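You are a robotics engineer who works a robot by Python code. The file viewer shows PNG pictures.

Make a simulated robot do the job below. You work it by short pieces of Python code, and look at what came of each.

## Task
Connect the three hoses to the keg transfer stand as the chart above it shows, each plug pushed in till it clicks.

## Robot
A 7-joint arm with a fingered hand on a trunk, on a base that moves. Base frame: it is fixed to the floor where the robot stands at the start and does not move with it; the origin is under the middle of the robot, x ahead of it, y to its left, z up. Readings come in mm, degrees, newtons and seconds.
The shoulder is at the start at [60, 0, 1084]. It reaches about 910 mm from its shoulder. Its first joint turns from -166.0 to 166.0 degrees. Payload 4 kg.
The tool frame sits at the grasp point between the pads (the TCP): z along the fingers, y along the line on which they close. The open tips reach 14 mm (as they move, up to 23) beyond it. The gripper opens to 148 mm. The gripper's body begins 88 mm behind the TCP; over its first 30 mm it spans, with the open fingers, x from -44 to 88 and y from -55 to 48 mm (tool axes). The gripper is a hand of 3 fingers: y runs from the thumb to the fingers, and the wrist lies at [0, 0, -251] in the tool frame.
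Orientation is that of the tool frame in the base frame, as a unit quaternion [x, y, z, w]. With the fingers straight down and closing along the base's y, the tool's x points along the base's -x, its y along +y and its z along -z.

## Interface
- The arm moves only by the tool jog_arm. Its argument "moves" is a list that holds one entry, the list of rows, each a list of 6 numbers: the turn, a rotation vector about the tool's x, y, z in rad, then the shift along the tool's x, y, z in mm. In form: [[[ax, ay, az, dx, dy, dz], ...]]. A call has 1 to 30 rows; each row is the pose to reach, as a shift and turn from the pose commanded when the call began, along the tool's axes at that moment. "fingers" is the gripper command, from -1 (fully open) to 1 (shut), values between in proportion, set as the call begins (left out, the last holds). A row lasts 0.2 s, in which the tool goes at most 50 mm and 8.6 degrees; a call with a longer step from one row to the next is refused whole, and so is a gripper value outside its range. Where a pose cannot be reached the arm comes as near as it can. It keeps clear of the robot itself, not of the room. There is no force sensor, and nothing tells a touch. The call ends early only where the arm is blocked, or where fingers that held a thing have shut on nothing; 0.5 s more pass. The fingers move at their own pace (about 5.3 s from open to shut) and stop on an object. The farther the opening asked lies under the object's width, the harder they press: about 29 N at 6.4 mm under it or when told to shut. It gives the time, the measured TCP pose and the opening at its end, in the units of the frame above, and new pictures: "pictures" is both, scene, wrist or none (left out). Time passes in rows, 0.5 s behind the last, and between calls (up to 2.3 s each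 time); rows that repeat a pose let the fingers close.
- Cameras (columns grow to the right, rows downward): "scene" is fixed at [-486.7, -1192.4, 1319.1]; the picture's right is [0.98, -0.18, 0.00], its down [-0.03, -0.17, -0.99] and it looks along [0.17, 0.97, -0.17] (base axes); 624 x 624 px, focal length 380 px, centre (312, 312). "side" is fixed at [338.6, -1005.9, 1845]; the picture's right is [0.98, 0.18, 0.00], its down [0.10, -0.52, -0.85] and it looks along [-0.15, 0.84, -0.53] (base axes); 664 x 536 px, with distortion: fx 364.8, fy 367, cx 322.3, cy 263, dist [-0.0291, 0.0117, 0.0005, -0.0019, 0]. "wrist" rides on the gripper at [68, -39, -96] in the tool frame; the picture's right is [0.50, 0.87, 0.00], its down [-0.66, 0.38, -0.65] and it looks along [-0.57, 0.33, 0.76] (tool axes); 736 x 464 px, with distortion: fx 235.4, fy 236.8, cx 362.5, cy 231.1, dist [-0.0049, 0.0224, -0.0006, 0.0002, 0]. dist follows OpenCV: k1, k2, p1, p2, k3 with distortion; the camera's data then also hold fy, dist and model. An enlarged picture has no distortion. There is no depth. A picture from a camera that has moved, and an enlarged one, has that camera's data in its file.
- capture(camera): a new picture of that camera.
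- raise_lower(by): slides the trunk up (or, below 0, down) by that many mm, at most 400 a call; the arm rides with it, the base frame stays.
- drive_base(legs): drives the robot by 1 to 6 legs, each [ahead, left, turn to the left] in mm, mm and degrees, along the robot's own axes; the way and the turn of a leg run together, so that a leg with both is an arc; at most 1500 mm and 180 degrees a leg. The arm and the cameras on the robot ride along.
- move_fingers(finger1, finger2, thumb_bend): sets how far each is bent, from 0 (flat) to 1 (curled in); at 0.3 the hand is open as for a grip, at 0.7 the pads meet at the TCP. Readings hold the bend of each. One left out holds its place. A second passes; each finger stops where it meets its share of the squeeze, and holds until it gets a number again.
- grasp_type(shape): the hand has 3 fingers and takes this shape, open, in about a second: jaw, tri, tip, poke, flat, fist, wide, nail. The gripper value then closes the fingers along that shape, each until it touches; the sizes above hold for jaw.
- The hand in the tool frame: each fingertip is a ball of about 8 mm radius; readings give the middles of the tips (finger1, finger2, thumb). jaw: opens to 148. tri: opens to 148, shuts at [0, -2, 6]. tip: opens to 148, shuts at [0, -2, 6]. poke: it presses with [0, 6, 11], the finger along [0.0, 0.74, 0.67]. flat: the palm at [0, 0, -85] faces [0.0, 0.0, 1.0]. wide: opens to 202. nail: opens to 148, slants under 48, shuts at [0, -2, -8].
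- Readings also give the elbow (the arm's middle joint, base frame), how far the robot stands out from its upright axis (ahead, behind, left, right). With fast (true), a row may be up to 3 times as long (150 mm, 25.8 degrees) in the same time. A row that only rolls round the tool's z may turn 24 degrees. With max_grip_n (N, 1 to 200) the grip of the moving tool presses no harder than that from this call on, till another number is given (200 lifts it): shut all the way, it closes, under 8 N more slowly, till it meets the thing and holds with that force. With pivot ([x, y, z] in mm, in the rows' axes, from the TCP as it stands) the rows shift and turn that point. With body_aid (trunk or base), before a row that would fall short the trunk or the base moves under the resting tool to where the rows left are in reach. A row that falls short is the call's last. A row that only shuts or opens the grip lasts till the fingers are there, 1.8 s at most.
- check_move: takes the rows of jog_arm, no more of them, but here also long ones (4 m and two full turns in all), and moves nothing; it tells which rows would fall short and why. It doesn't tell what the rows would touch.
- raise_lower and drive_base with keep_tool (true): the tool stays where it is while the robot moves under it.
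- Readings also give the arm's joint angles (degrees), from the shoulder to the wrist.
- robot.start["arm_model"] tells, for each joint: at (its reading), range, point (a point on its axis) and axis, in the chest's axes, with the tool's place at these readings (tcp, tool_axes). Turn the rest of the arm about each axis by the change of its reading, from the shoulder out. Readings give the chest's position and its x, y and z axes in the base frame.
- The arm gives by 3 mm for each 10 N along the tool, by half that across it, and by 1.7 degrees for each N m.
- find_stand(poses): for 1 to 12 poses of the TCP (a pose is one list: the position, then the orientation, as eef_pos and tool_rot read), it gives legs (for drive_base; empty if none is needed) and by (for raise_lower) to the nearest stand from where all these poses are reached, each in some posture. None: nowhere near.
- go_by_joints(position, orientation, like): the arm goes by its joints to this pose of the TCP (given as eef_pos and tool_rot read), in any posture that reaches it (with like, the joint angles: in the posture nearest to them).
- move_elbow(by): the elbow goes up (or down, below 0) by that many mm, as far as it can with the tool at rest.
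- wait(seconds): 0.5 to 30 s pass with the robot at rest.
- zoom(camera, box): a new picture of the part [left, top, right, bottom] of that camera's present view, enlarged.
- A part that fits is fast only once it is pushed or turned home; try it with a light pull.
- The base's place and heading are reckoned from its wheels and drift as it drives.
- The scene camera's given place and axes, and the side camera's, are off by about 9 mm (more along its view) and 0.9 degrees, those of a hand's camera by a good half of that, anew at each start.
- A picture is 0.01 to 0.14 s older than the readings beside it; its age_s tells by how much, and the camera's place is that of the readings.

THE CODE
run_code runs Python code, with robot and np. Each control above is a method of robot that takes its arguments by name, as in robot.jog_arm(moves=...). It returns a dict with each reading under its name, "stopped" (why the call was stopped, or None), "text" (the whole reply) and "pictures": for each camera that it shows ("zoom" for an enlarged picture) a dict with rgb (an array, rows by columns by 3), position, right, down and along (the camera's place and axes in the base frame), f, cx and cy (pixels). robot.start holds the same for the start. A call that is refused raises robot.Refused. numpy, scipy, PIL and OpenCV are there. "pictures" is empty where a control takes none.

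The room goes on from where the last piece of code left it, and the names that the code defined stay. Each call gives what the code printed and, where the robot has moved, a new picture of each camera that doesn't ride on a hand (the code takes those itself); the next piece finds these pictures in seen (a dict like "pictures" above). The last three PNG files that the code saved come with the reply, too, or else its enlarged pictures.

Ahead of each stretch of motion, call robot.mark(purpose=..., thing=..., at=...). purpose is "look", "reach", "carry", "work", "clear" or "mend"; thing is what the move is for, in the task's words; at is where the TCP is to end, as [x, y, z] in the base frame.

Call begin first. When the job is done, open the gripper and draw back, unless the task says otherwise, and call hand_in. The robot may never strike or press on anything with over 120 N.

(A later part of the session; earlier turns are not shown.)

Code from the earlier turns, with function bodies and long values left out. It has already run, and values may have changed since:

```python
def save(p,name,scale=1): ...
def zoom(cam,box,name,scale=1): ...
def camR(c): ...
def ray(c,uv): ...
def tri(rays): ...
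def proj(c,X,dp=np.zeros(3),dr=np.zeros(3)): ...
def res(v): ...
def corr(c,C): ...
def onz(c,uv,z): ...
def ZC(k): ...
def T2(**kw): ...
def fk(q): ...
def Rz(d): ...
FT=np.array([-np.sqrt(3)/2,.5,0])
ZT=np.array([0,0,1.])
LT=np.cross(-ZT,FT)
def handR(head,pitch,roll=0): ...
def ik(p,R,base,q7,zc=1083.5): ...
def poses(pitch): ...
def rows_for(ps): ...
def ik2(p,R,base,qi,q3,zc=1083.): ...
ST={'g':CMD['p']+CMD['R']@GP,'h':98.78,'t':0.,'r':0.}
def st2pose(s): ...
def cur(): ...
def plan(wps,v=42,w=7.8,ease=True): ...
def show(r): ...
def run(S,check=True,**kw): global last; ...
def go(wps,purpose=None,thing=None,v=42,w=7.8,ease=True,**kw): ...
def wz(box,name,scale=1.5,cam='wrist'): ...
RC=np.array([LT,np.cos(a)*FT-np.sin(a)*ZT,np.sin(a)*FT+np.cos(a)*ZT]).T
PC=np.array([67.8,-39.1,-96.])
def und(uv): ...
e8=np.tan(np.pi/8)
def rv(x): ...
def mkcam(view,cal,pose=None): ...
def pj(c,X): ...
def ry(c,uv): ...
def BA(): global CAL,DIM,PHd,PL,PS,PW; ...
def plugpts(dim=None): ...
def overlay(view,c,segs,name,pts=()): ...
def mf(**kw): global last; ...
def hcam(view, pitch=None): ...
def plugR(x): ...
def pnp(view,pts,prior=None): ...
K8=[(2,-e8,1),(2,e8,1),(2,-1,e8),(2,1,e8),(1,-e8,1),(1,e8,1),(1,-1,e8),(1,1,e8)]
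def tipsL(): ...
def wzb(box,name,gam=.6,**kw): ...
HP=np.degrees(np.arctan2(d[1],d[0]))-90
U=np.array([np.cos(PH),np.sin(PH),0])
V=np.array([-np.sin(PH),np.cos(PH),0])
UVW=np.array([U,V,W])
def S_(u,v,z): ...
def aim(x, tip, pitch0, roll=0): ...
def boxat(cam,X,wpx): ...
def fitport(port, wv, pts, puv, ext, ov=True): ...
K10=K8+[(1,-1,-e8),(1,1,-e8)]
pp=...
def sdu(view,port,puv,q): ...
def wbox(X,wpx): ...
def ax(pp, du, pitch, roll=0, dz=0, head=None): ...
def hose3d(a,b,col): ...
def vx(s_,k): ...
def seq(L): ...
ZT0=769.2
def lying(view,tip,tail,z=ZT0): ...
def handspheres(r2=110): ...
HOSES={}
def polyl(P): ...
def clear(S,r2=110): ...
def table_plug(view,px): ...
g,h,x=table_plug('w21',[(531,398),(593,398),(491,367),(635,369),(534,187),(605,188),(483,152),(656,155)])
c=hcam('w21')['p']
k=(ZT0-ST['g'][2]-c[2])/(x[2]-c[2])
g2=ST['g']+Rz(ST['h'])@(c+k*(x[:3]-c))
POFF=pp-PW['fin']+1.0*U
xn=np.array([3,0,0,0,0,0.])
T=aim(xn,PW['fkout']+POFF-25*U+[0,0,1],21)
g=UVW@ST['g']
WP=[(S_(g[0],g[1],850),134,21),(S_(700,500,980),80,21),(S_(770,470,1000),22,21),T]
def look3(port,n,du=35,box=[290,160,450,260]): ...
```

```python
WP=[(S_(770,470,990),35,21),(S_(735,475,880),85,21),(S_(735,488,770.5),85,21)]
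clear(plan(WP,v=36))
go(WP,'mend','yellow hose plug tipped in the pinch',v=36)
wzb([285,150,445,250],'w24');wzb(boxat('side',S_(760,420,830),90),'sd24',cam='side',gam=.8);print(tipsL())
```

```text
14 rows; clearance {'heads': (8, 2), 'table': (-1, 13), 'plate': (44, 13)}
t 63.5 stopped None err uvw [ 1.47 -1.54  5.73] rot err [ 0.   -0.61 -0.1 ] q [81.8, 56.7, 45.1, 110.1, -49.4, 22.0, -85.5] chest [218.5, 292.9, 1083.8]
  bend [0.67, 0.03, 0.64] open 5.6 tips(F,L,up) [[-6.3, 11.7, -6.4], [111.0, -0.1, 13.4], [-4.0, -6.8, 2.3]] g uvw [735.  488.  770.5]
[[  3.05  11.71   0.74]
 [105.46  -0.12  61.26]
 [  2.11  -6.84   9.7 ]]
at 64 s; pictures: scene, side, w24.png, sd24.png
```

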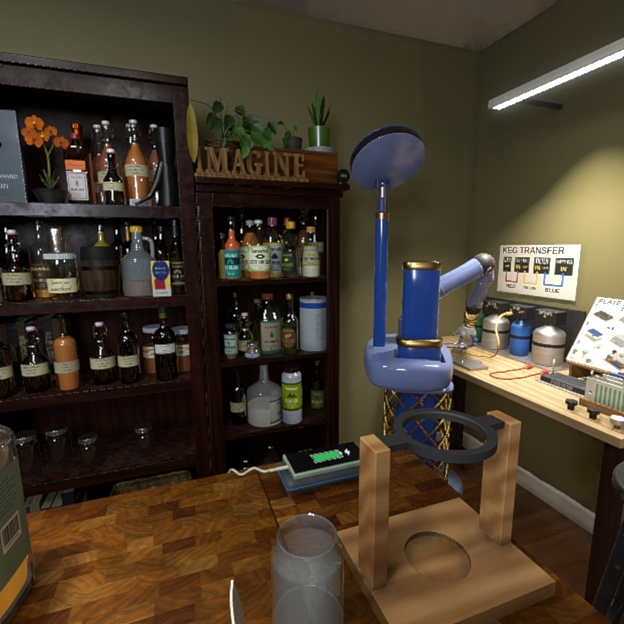

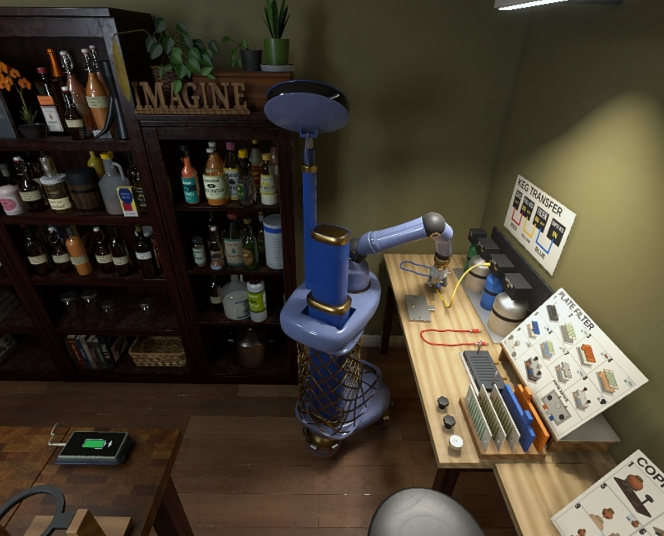

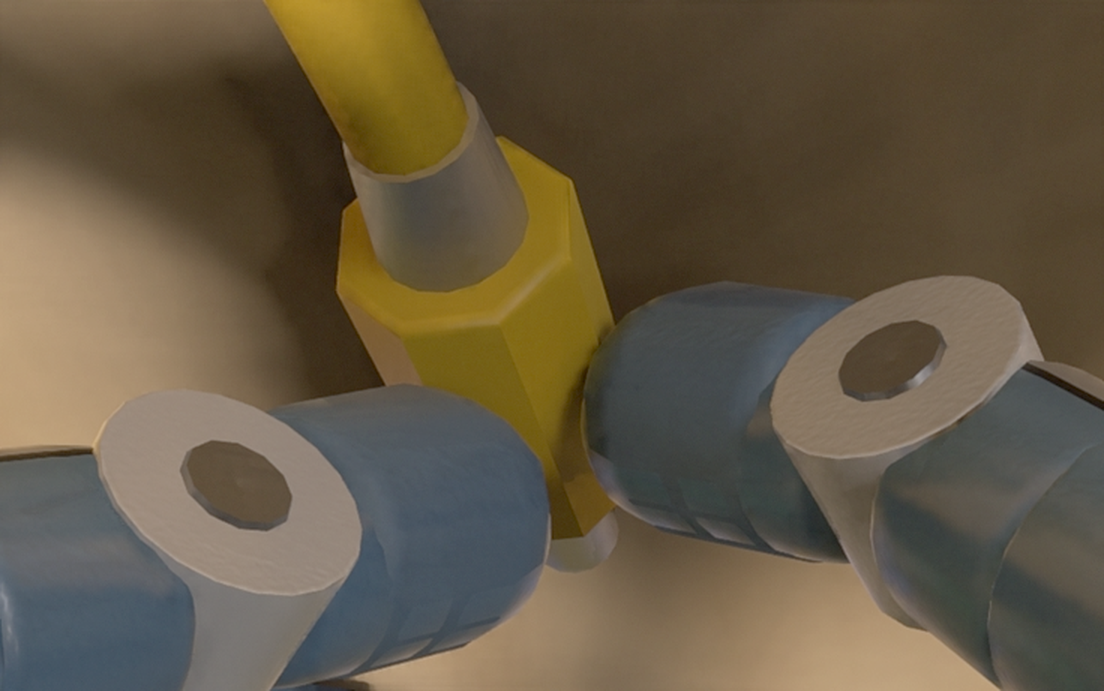

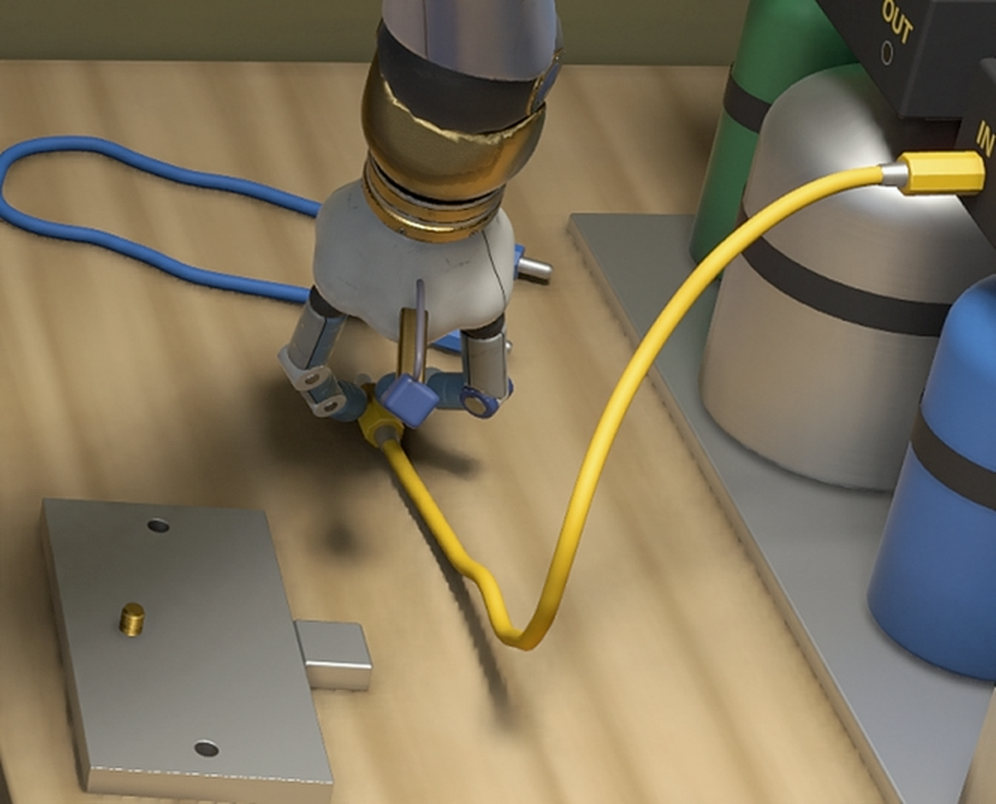

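```python
pts=[(K8[1],(582,537)),(K8[4],(400,335)),(K8[5],(501,325)),(K8[6],(337,289)),(K8[7],(570,259)),((1,-1,-e8),(343,211)),((1,1,-e8),(572,181)),((1,e8,-1),(502,136))]
x=pnp('w24',pts)
g=ST['g']+Rz(ST['h'])@x[:3];h=ST['h']+x[3];g[2]=783;print(UVW@g,h)
go([(ST['g']+[0,0,12],ST['h'],21),(g,h,21)],'mend','yellow hose plug',v=12)
mf(finger1=0.61,thumb_bend=0.61)
wzb([275,125,455,240],'w25');print(tipsL())
```

```text
plug x,y,z,yaw,noseup,roll [ 3.5  -3.15 -7.34 12.71  0.22  0.18] rms 1.09
[738.91 490.63 783.  ] 97.70595865837929
t 64.9 stopped None err uvw [-1.22 -1.39 -0.67] rot err [-0.23  0.06  0.01] q [85.9, 62.0, 52.8, 105.6, -48.7, 32.8, -101.0] chest [219.4, 293.0, 1083.7]
  bend [0.7, 0.03, 0.63] open 4.5 tips(F,L,up) [[-5.1, 4.6, -6.1], [111.0, -0.1, 13.4], [-8.5, -14.5, -2.9]] g uvw [738.91 490.63 783.  ]
t 66.1 stopped None err uvw [-1.03 -1.42 -0.37] rot err [-0.07  0.02 -0.1 ] q [86.0, 62.0, 52.8, 105.6, -48.6, 32.7, -101.0] chest [219.5, 293.0, 1083.8]
  bend [0.62, 0.03, 0.61] open 26.2 tips(F,L,up) [[-10.8, 20.8, -6.3], [111.0, -0.1, 13.4], [-11.8, -21.1, -5.4]] g uvw [738.91 490.63 783.  ]
[[ -1.24  20.81  -0.8 ]
 [105.46  -0.12  61.26]
 [ -2.49 -21.11  -0.31]]
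at 66 s; pictures: scene, side, w25.png
```

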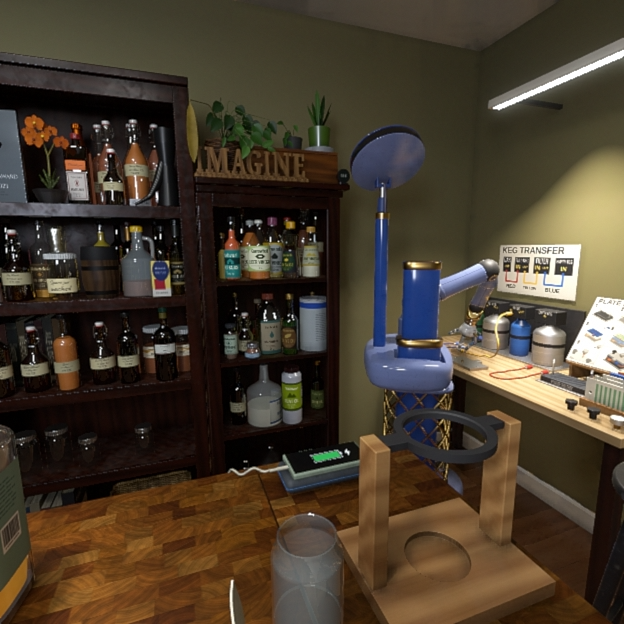

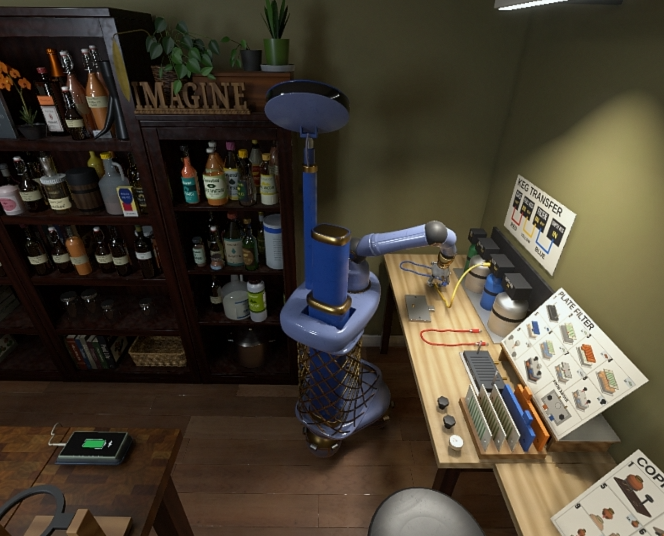

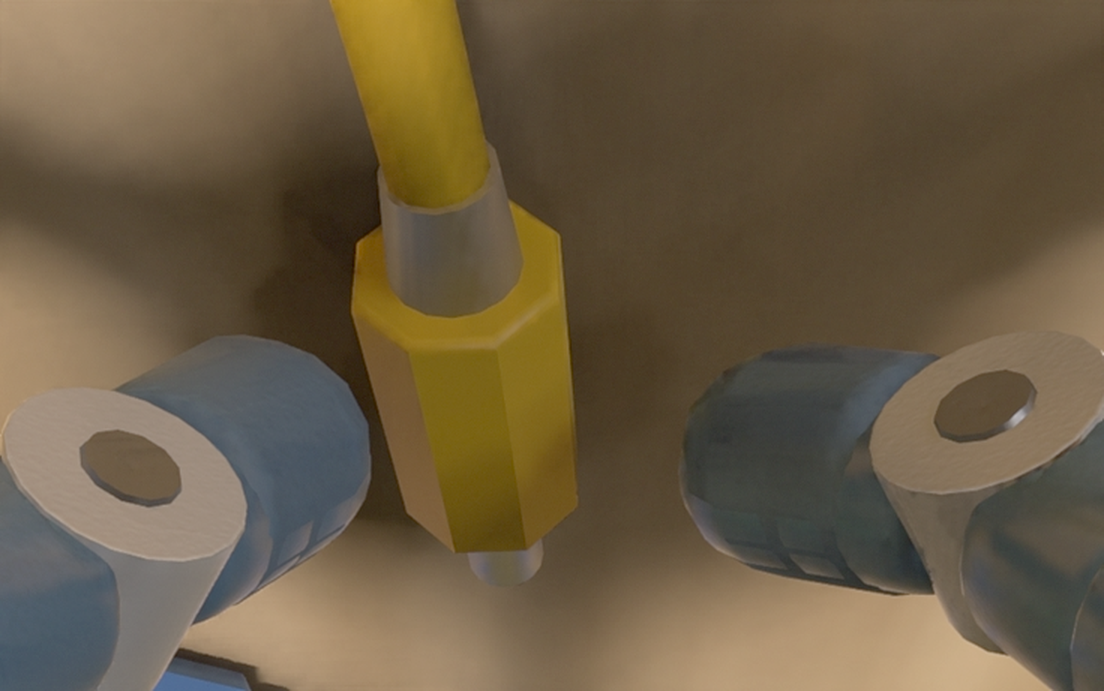

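```python
def grip_from(view,px,z=768.6):
    g,h,x=table_plug(view,px)
    c=hcam(view)['p'];k=(ZT0+.7-ST['g'][2]-c[2])/(x[2]-c[2]);g2=ST['g']+Rz(ST['h'])@(c+k*(x[:3]-c))
    assert abs(g[2]-ZT0)<5
    g=(g+g2)/2;g[2]=z;return g,h
g,h=grip_from('w25',[(456,552),(527,550),(406,510),(578,505),(409,351),(498,350),(352,305),(565,299)])
go([(g+[0,0,8],h,21),(g,h,21)],'reach','second yellow hose plug',v=10)
mf(finger1=0.70,thumb_bend=0.685);print(tipsL())
wzb([285,150,445,250],'w26a')
go([(g+[0,0,60],h,21),(S_(750,495,900),h-25,21)],'carry','yellow hose plug to FULL KEG OUT',v=30)
wzb([285,150,445,250],'w26');wzb(boxat('side',S_(770,440,880),80),'sd26',cam='side',gam=.8);print(tipsL())
```

```text
plug x,y,z,yaw,noseup,roll [  0.32  -5.3  -13.22   4.35  -0.57   0.83] rms 0.8
plug x,y,z,yaw,noseup,roll [  1.16  -5.42 -13.85   4.33  -0.01   0.01] rms 1.15
g uvw [744.35 491.66 769.15] head 102.03890529886546
t 67.0 stopped None err uvw [-0.35 -1.27  2.93] rot err [-0.11  0.06  0.11] q [85.7, 65.7, 53.4, 102.1, -49.1, 35.6, -106.8] chest [219.2, 292.7, 1083.9]
  bend [0.61, 0.03, 0.61] open 26.4 tips(F,L,up) [[-11.7, 20.8, -5.3], [111.0, -0.1, 13.4], [-12.1, -21.1, -5.8]] g uvw [744.32 491.21 768.6 ]
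t 68.3 stopped None err uvw [ 0.45 -2.61  3.43] rot err [-0.16 -0.34  0.03] q [85.7, 65.3, 53.4, 102.2, -49.2, 35.4, -106.6] chest [219.2, 292.5, 1083.8]
  bend [0.64, 0.03, 0.69] open 14.3 tips(F,L,up) [[-8.4, 15.2, -8.4], [111.0, -0.1, 13.4], [-8.1, -15.0, -9.1]] g uvw [744.32 491.21 768.6 ]
[[  1.79  15.24  -1.88]
 [105.46  -0.12  61.26]
 [  2.36 -14.97  -2.42]]
t 70.2 stopped None err uvw [-0.16 -0.81 -0.47] rot err [-0.06 -0.12  0.18] q [88.9, 45.0, 58.9, 108.9, -38.5, 35.0, -82.2] chest [219.8, 293.1, 1083.4]
  bend [0.64, 0.03, 0.7] open 14.2 tips(F,L,up) [[-7.6, 16.5, -8.2], [111.0, -0.1, 13.4], [-7.6, -12.7, -10.9]] g uvw [750. 495. 900.]
[[  2.5   16.49  -1.4 ]
 [105.46  -0.12  61.26]
 [  3.46 -12.72  -3.92]]
at 70 s; pictures: scene, side, w26a.png, w26.png, sd26.png
```

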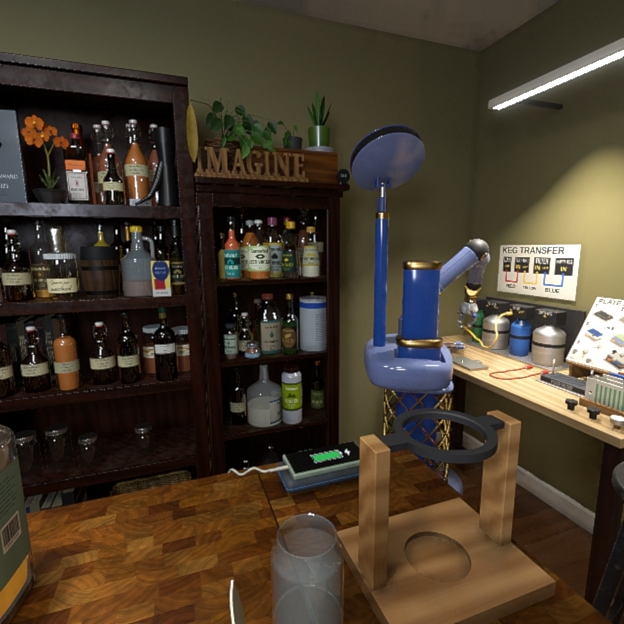

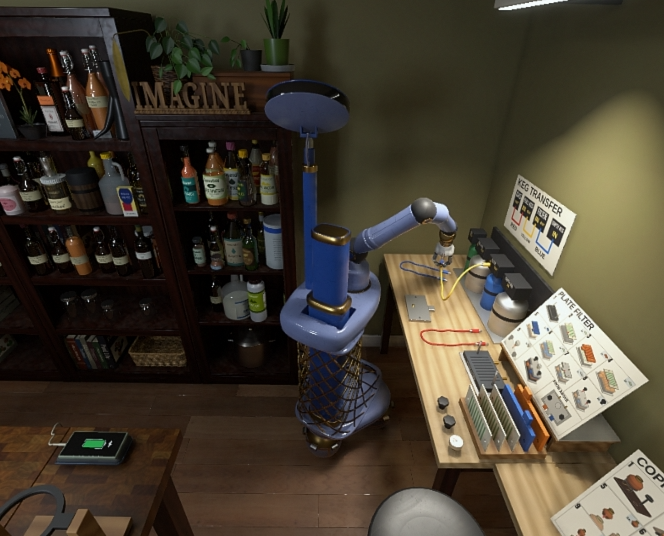

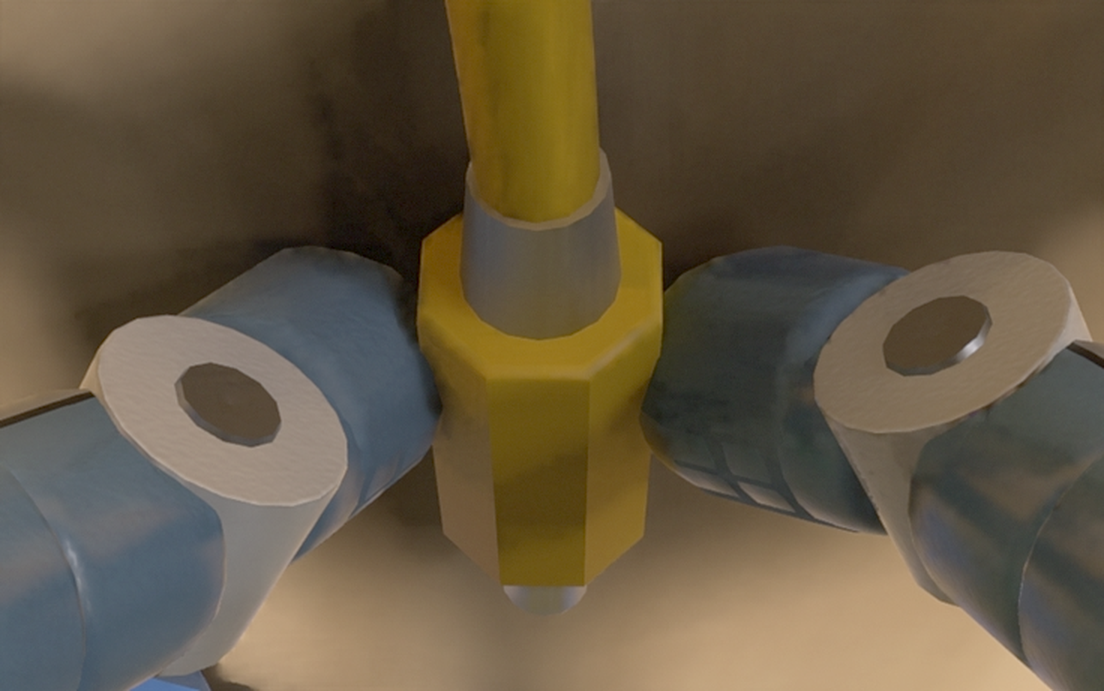

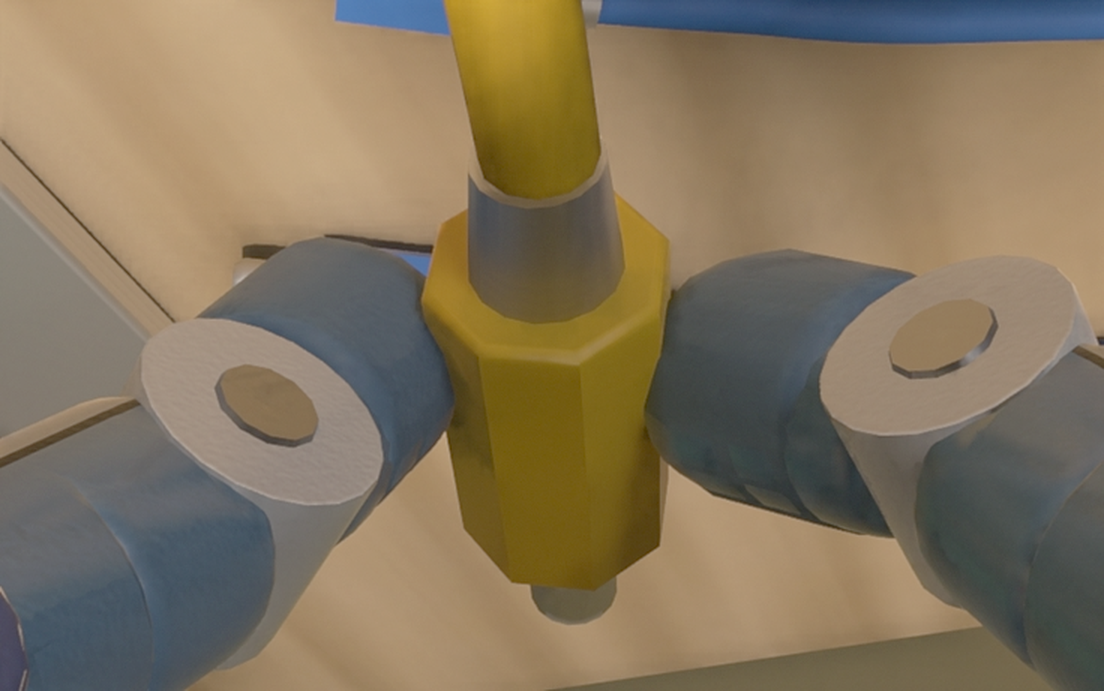

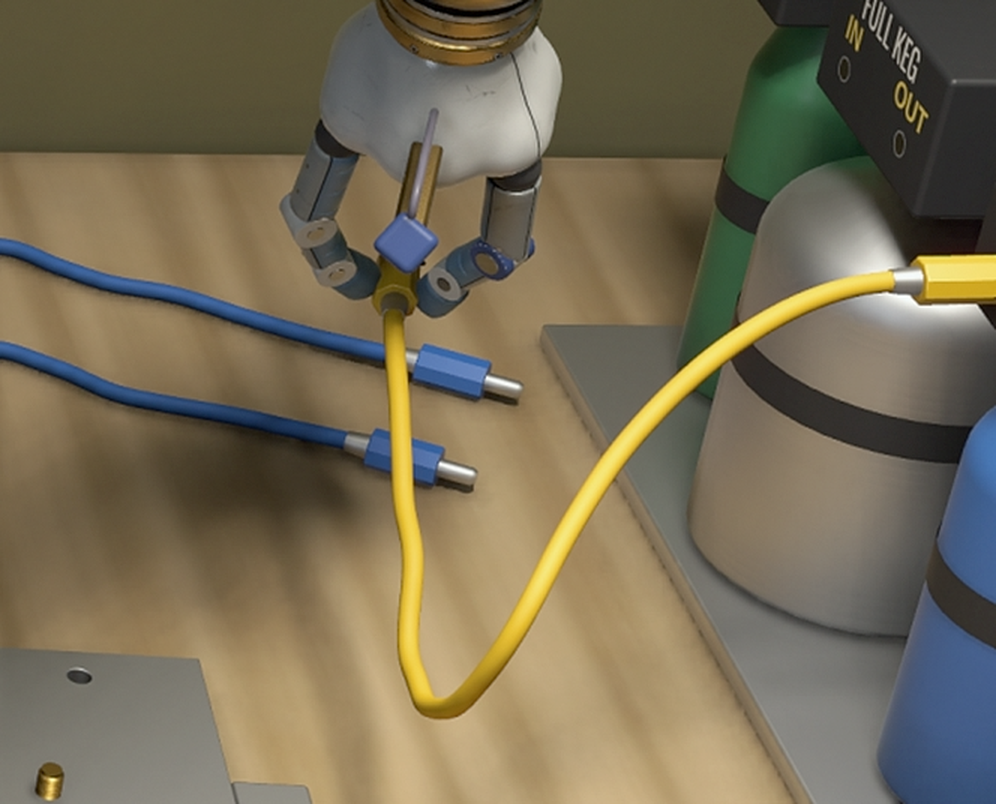

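```python
pnp('w26a',list(zip(K8,[(500,585),(585,586),(442,533),(645,536),(486,379),(589,380),(418,322),(663,323)])))
x=pnp('w26',list(zip(K8,[(513,581),(596,590),(463,526),(660,545),(480,357),(581,367),(422,299),(666,317)])))
x[4]=min(x[4],2)
T=aim(x,PW['fkout']+POFF-14*U+[0,0,0],21)
WP=[(S_(770,475,1005),25,20),T];clear(plan(WP))
go(WP,'carry','yellow hose plug to FULL KEG OUT',v=38,w=7.8)
look3('fkout','27');print(tipsL())
```

```text
plug x,y,z,yaw,noseup,roll [ 4.13  0.82 -3.66  1.35  0.1   0.98] rms 1.06
plug x,y,z,yaw,noseup,roll [ 4.09  1.91 -4.26  4.02  2.75  8.17] rms 1.08
11 rows; clearance {'heads': (7, 7), 'kegs': (38, 10)}
t 72.9 stopped None err uvw [ 1.47 -3.29  0.63] rot err [-0.23  0.15 -0.24] q [63.4, 37.2, 32.2, 82.2, -34.7, 52.1, -17.0] chest [219.6, 293.3, 1083.3]
  bend [0.64, 0.03, 0.7] open 14.2 tips(F,L,up) [[-7.6, 16.5, -8.2], [111.0, -0.1, 13.4], [-7.6, -12.7, -10.9]] g uvw [866.26 460.23 989.94]
[[  2.45  16.49  -1.48]
 [107.54  -0.12  57.54]
 [  3.32 -12.72  -4.04]]
at 73 s; pictures: scene, side, sd27.png, sc27.png, w27.png
```

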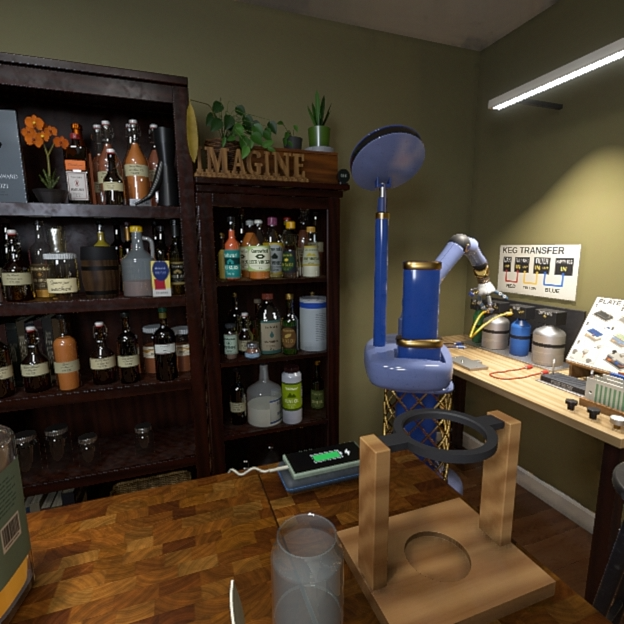

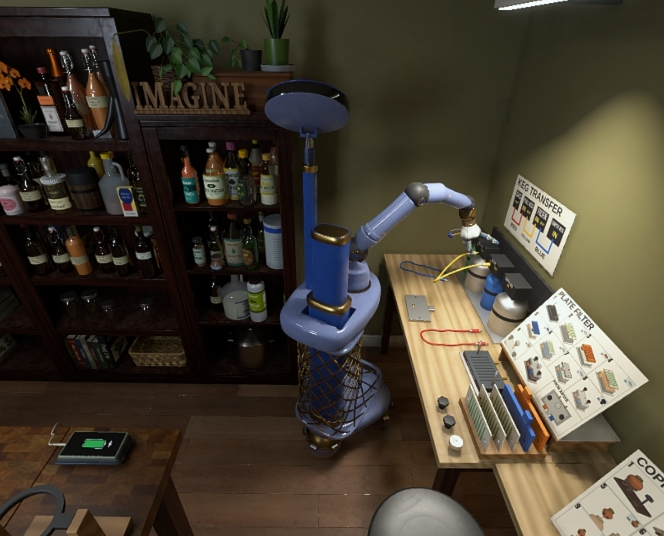

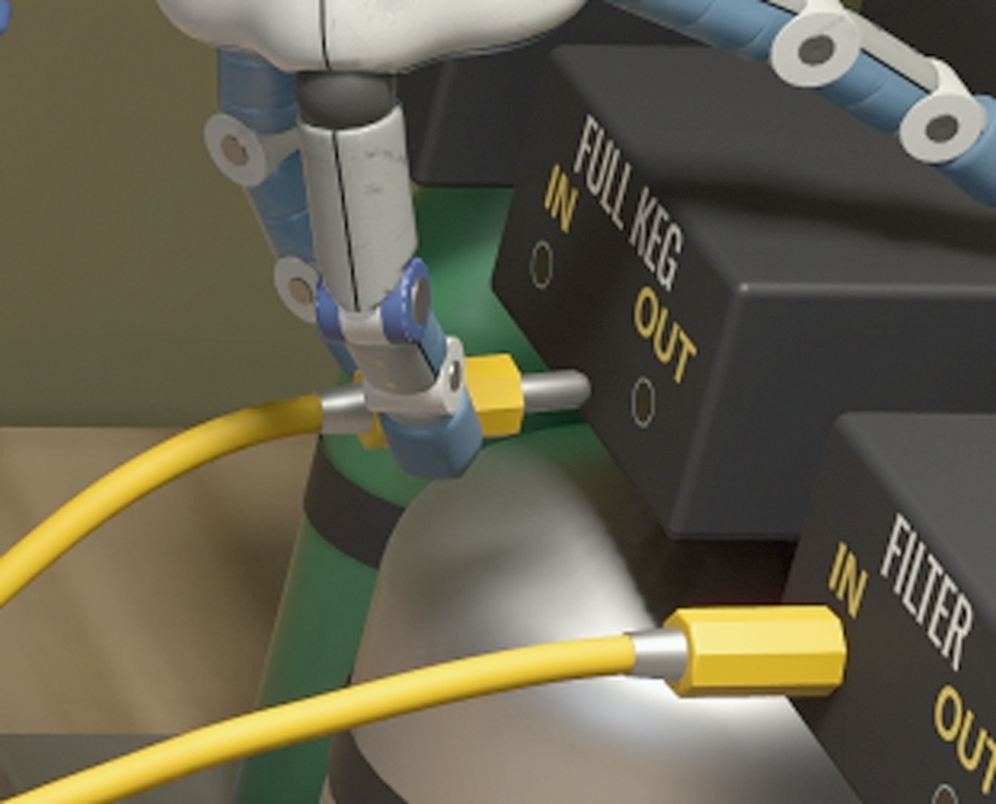

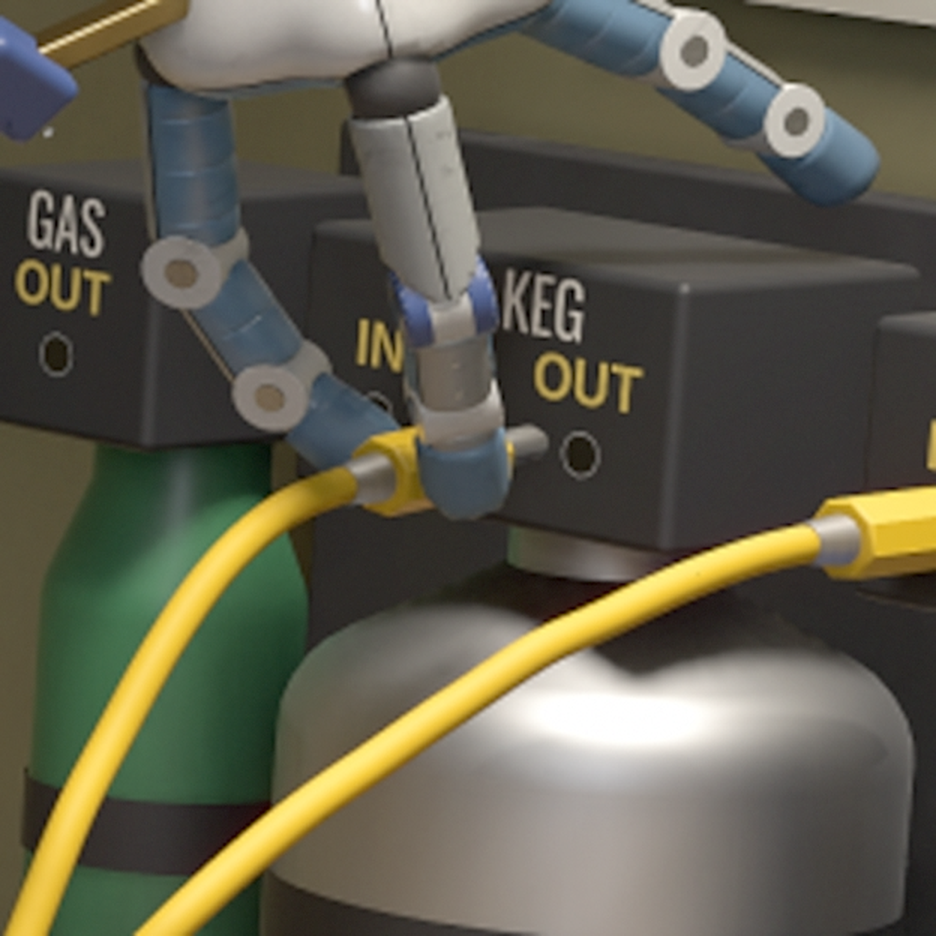

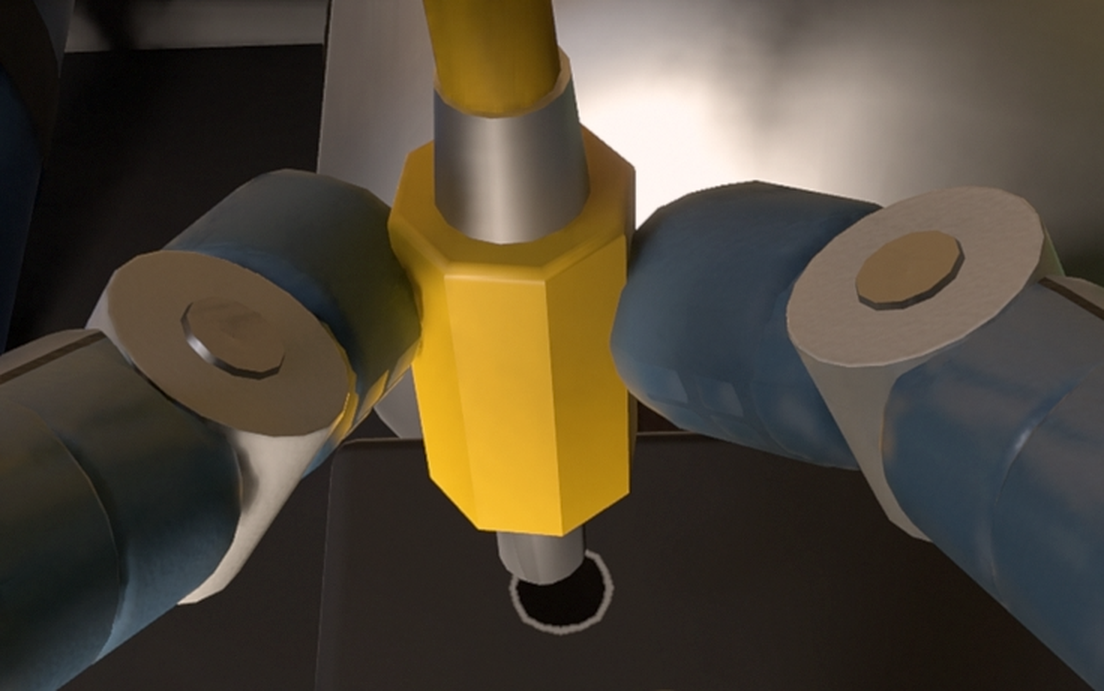

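```python
pts=list(zip(K10,[(478,529),(562,536),(430,477),(629,492),(445,276),(546,282),(388,226),(628,237),(408,155),(635,168)]))
x,pp=fitport('fkout','w27',pts,(562,588),[('sd27',(643,402),[(57.5,(590,387)),(44,(522,393)),(1.5,(321,414))]),('sc27',(580,454),[(53.5,(530,441)),(0,(345,483))])])
```

```text
plug [ 5.4   1.85 -5.13  4.45  6.4   7.75] cost 5.1 rot [ 0.01 -0.17  0.47]
tip-port uvw [-12.65  -1.49   4.56] yaw err 0.4 port offset uvw [ 0.61 -0.64  0.03]
[ 0.3  -0.1   0.05 -0.16  0.29  0.07 -0.4   0.18  0.1   0.36  0.04  0.38  0.16 -1.04 -0.71 -0.31 -0.57  0.44  0.24 -0.1   0.41  0.19  0.33 -0.3   0.01  0.02
 -0.42  1.17  0.26 -0.27  1.26  0.    0.16 -0.94 -0.34  0.45 -1.04  1.1 ]
at 73 s; pictures: none, as the robot has not moved
```

```python
def aim2(x,tip,t0,tmin=16):
    T=aim(x,tip,t0)
    if T[2]>=tmin: return T
    R0=handR(0,t0);tt=R0.T@(x[:3]+plugR(x)@[DIM[2]-21,0,0]);return (tip-handR(T[1],tmin)@tt,T[1],tmin,0)
def insert(x,pp,thing,creep=1.0):
    x=x.copy();x[4]+=creep;t0=ST['t']
    d0=((ST['g']+Rz(ST['h'])@(x[:3]+plugR(x)@[DIM[2]-21,0,0]))-pp)@U
    tilt=x[4]-(t0-aim2(x,pp,t0)[2]);rise=36*np.sin(np.radians(tilt));print('left tilt',tilt,'from',d0)
    L=[aim2(x,pp+d*U,t0) for d in([d0*.7] if d0<-9 else [])+[-4,0,4.5,9,13]]
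    for i,f in zip((-3,-2,-1),(.0,.5,.9)): L[i]=(L[i][0]+[0,0,rise*f],*L[i][1:])
    S=seq(L);clear(S)
    robot.mark(purpose='work',thing=thing,at=[float(a) for a in st2pose(S[-1])[0].round()]);run(S)
insert(x,pp,'push yellow plug into FULL KEG OUT')
look3('fkout','28',10);print(tipsL())
```

```text
left tilt 4.40474252070443 from -12.725146181076422
6 rows; clearance {'heads': (0, 0), 'kegs': (28, 3)}
t 74.7 stopped None err uvw [-1.54 -1.59  0.84] rot err [ 0.04  0.21 -0.06] q [61.7, 43.5, 32.3, 70.6, -33.1, 59.3, -21.2] chest [219.3, 293.1, 1083.2]
  bend [0.64, 0.03, 0.7] open 14.3 tips(F,L,up) [[-9.7, 14.7, -7.8], [111.0, -0.1, 13.4], [-7.4, -13.8, -10.8]] g uvw [892.05 462.01 989.41]
[[  0.18  14.74  -1.82]
 [110.4   -0.12  51.84]
 [  3.23 -13.85  -4.07]]
at 75 s; pictures: scene, side, sd28.png, sc28.png, w28.png
```

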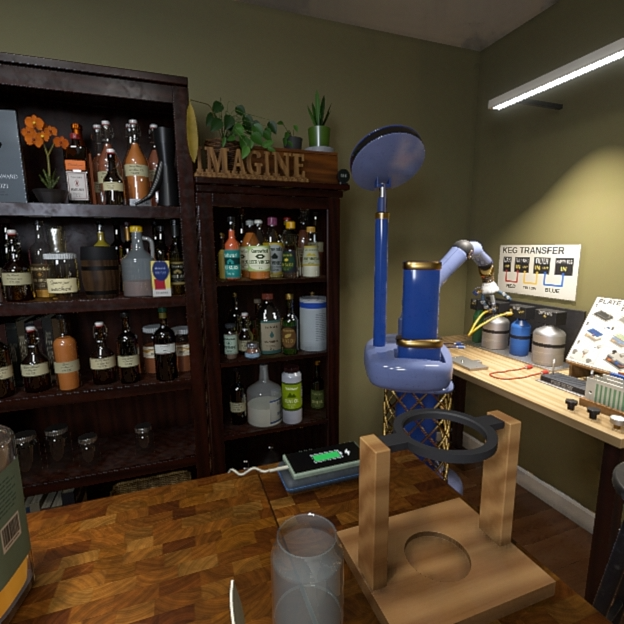

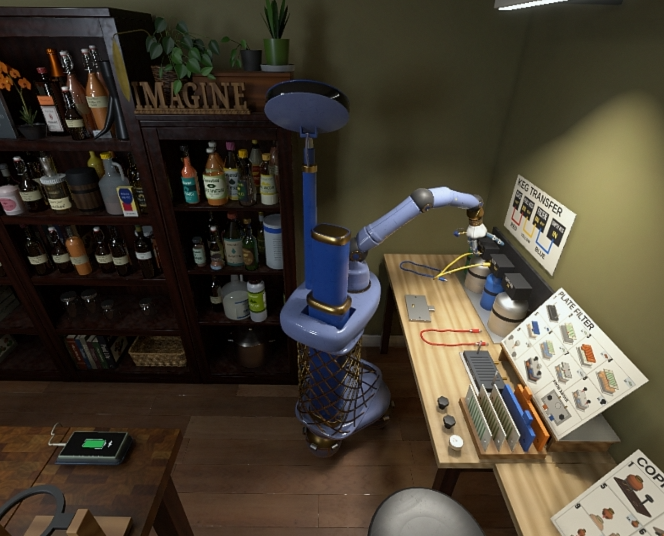

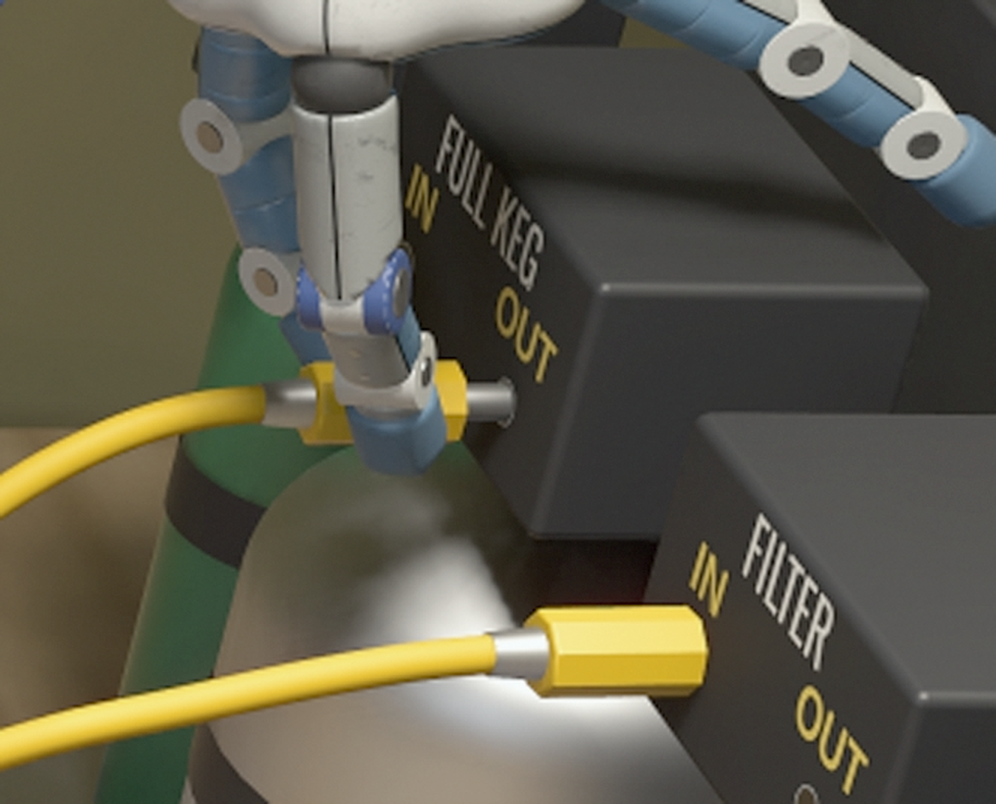

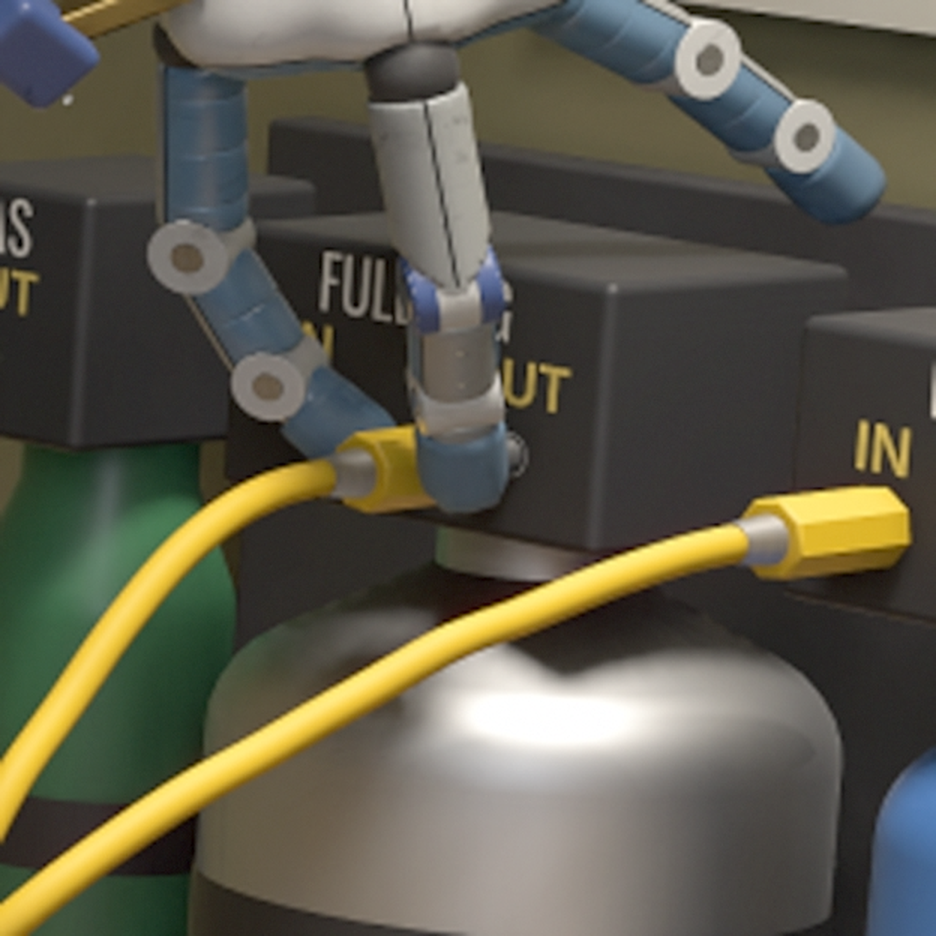

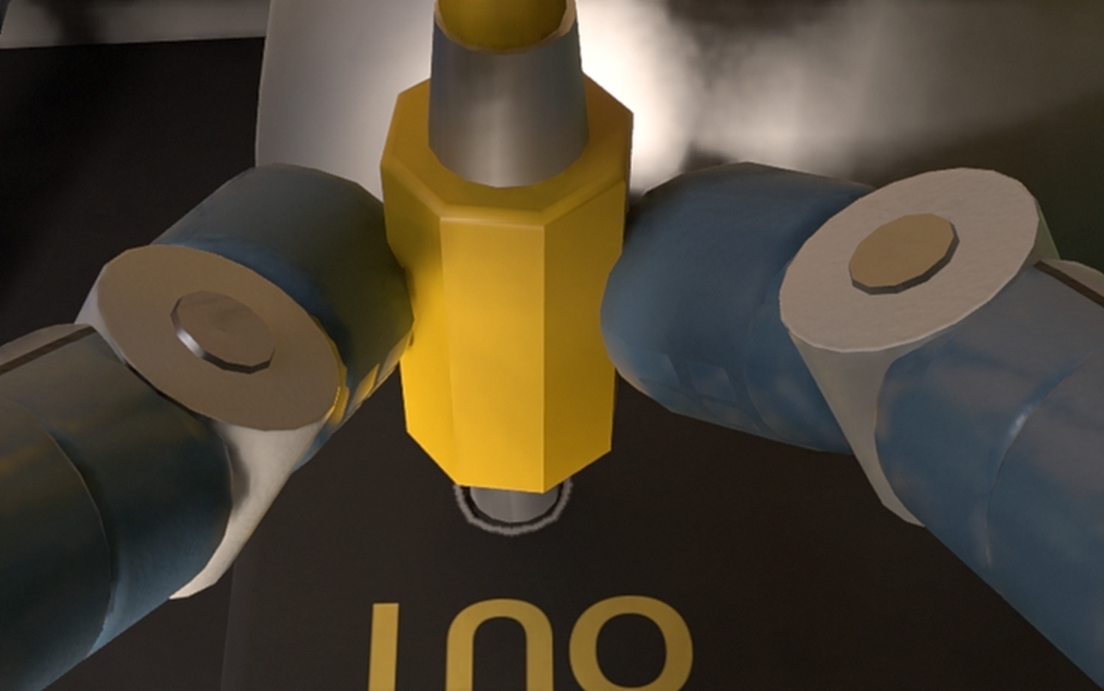

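```python
pts=list(zip(K10,[(455,485),(543,492),(406,432),(611,450),(441,220),(545,226),(381,169),(628,181),(399,95),(633,113)]))
x2,pp2=fitport('fkout','w28',pts,(513,485),[('sd28',(504,402),[(44,(467,402)),(1.5,(264,404))]),('sc28',(508,454),[(0,(324,477))])])
print(UVW@(ST['g']+Rz(ST['h'])@x2[:3]-pp2))
```

```text
plug [ 0.54  0.92 -6.44  1.44  2.56  6.65] cost 7.0 rot [-0.01 -0.16  0.2 ]
tip-port uvw [ 6.84 -0.33  0.4 ] yaw err -3.0 port offset uvw [ 2.16 -2.78 -0.1 ]
[ 0.9  -0.08  0.08  0.13  0.34  0.   -0.61 -0.16  0.16  0.02  0.35  0.66 -0.22 -1.75 -0.55  0.23 -0.86  0.43  0.28 -0.09  0.22  0.33  1.18 -1.3  -0.05 -0.01
 -0.4   0.51  1.57 -0.13  0.46 -0.35 -0.99  0.12]
[-29.58   1.56  -1.23]
at 75 s; pictures: none, as the robot has not moved
```

```python
g=ST['g'].copy();d=-1.6*V+np.array([0,0,1.4])
run(seq([(g+d+0.5*U,ST['h'],16,0),(g+d+4.5*U+[0,0,.2],ST['h'],16,0),(g+d+8*U+[0,0,.5],ST['h'],16,0)]))
look3('fkout','29',10,box=[290,140,450,250]);print(tipsL())
```

```text
t 75.8 stopped None err uvw [-1.78 -2.14 -0.16] rot err [0.03 0.21 0.05] q [61.4, 44.8, 32.2, 67.9, -33.1, 60.5, -22.4] chest [219.4, 293.2, 1083.3]
  bend [0.64, 0.03, 0.7] open 13.3 tips(F,L,up) [[-9.7, 14.7, -7.8], [111.0, -0.1, 13.4], [-7.0, -13.7, -10.7]] g uvw [900.05 460.41 991.31]
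[[  0.18  14.74  -1.82]
 [110.4   -0.12  51.84]
 [  3.6  -13.74  -3.86]]
at 76 s; pictures: scene, side, sd29.png, sc29.png, w29.png
```

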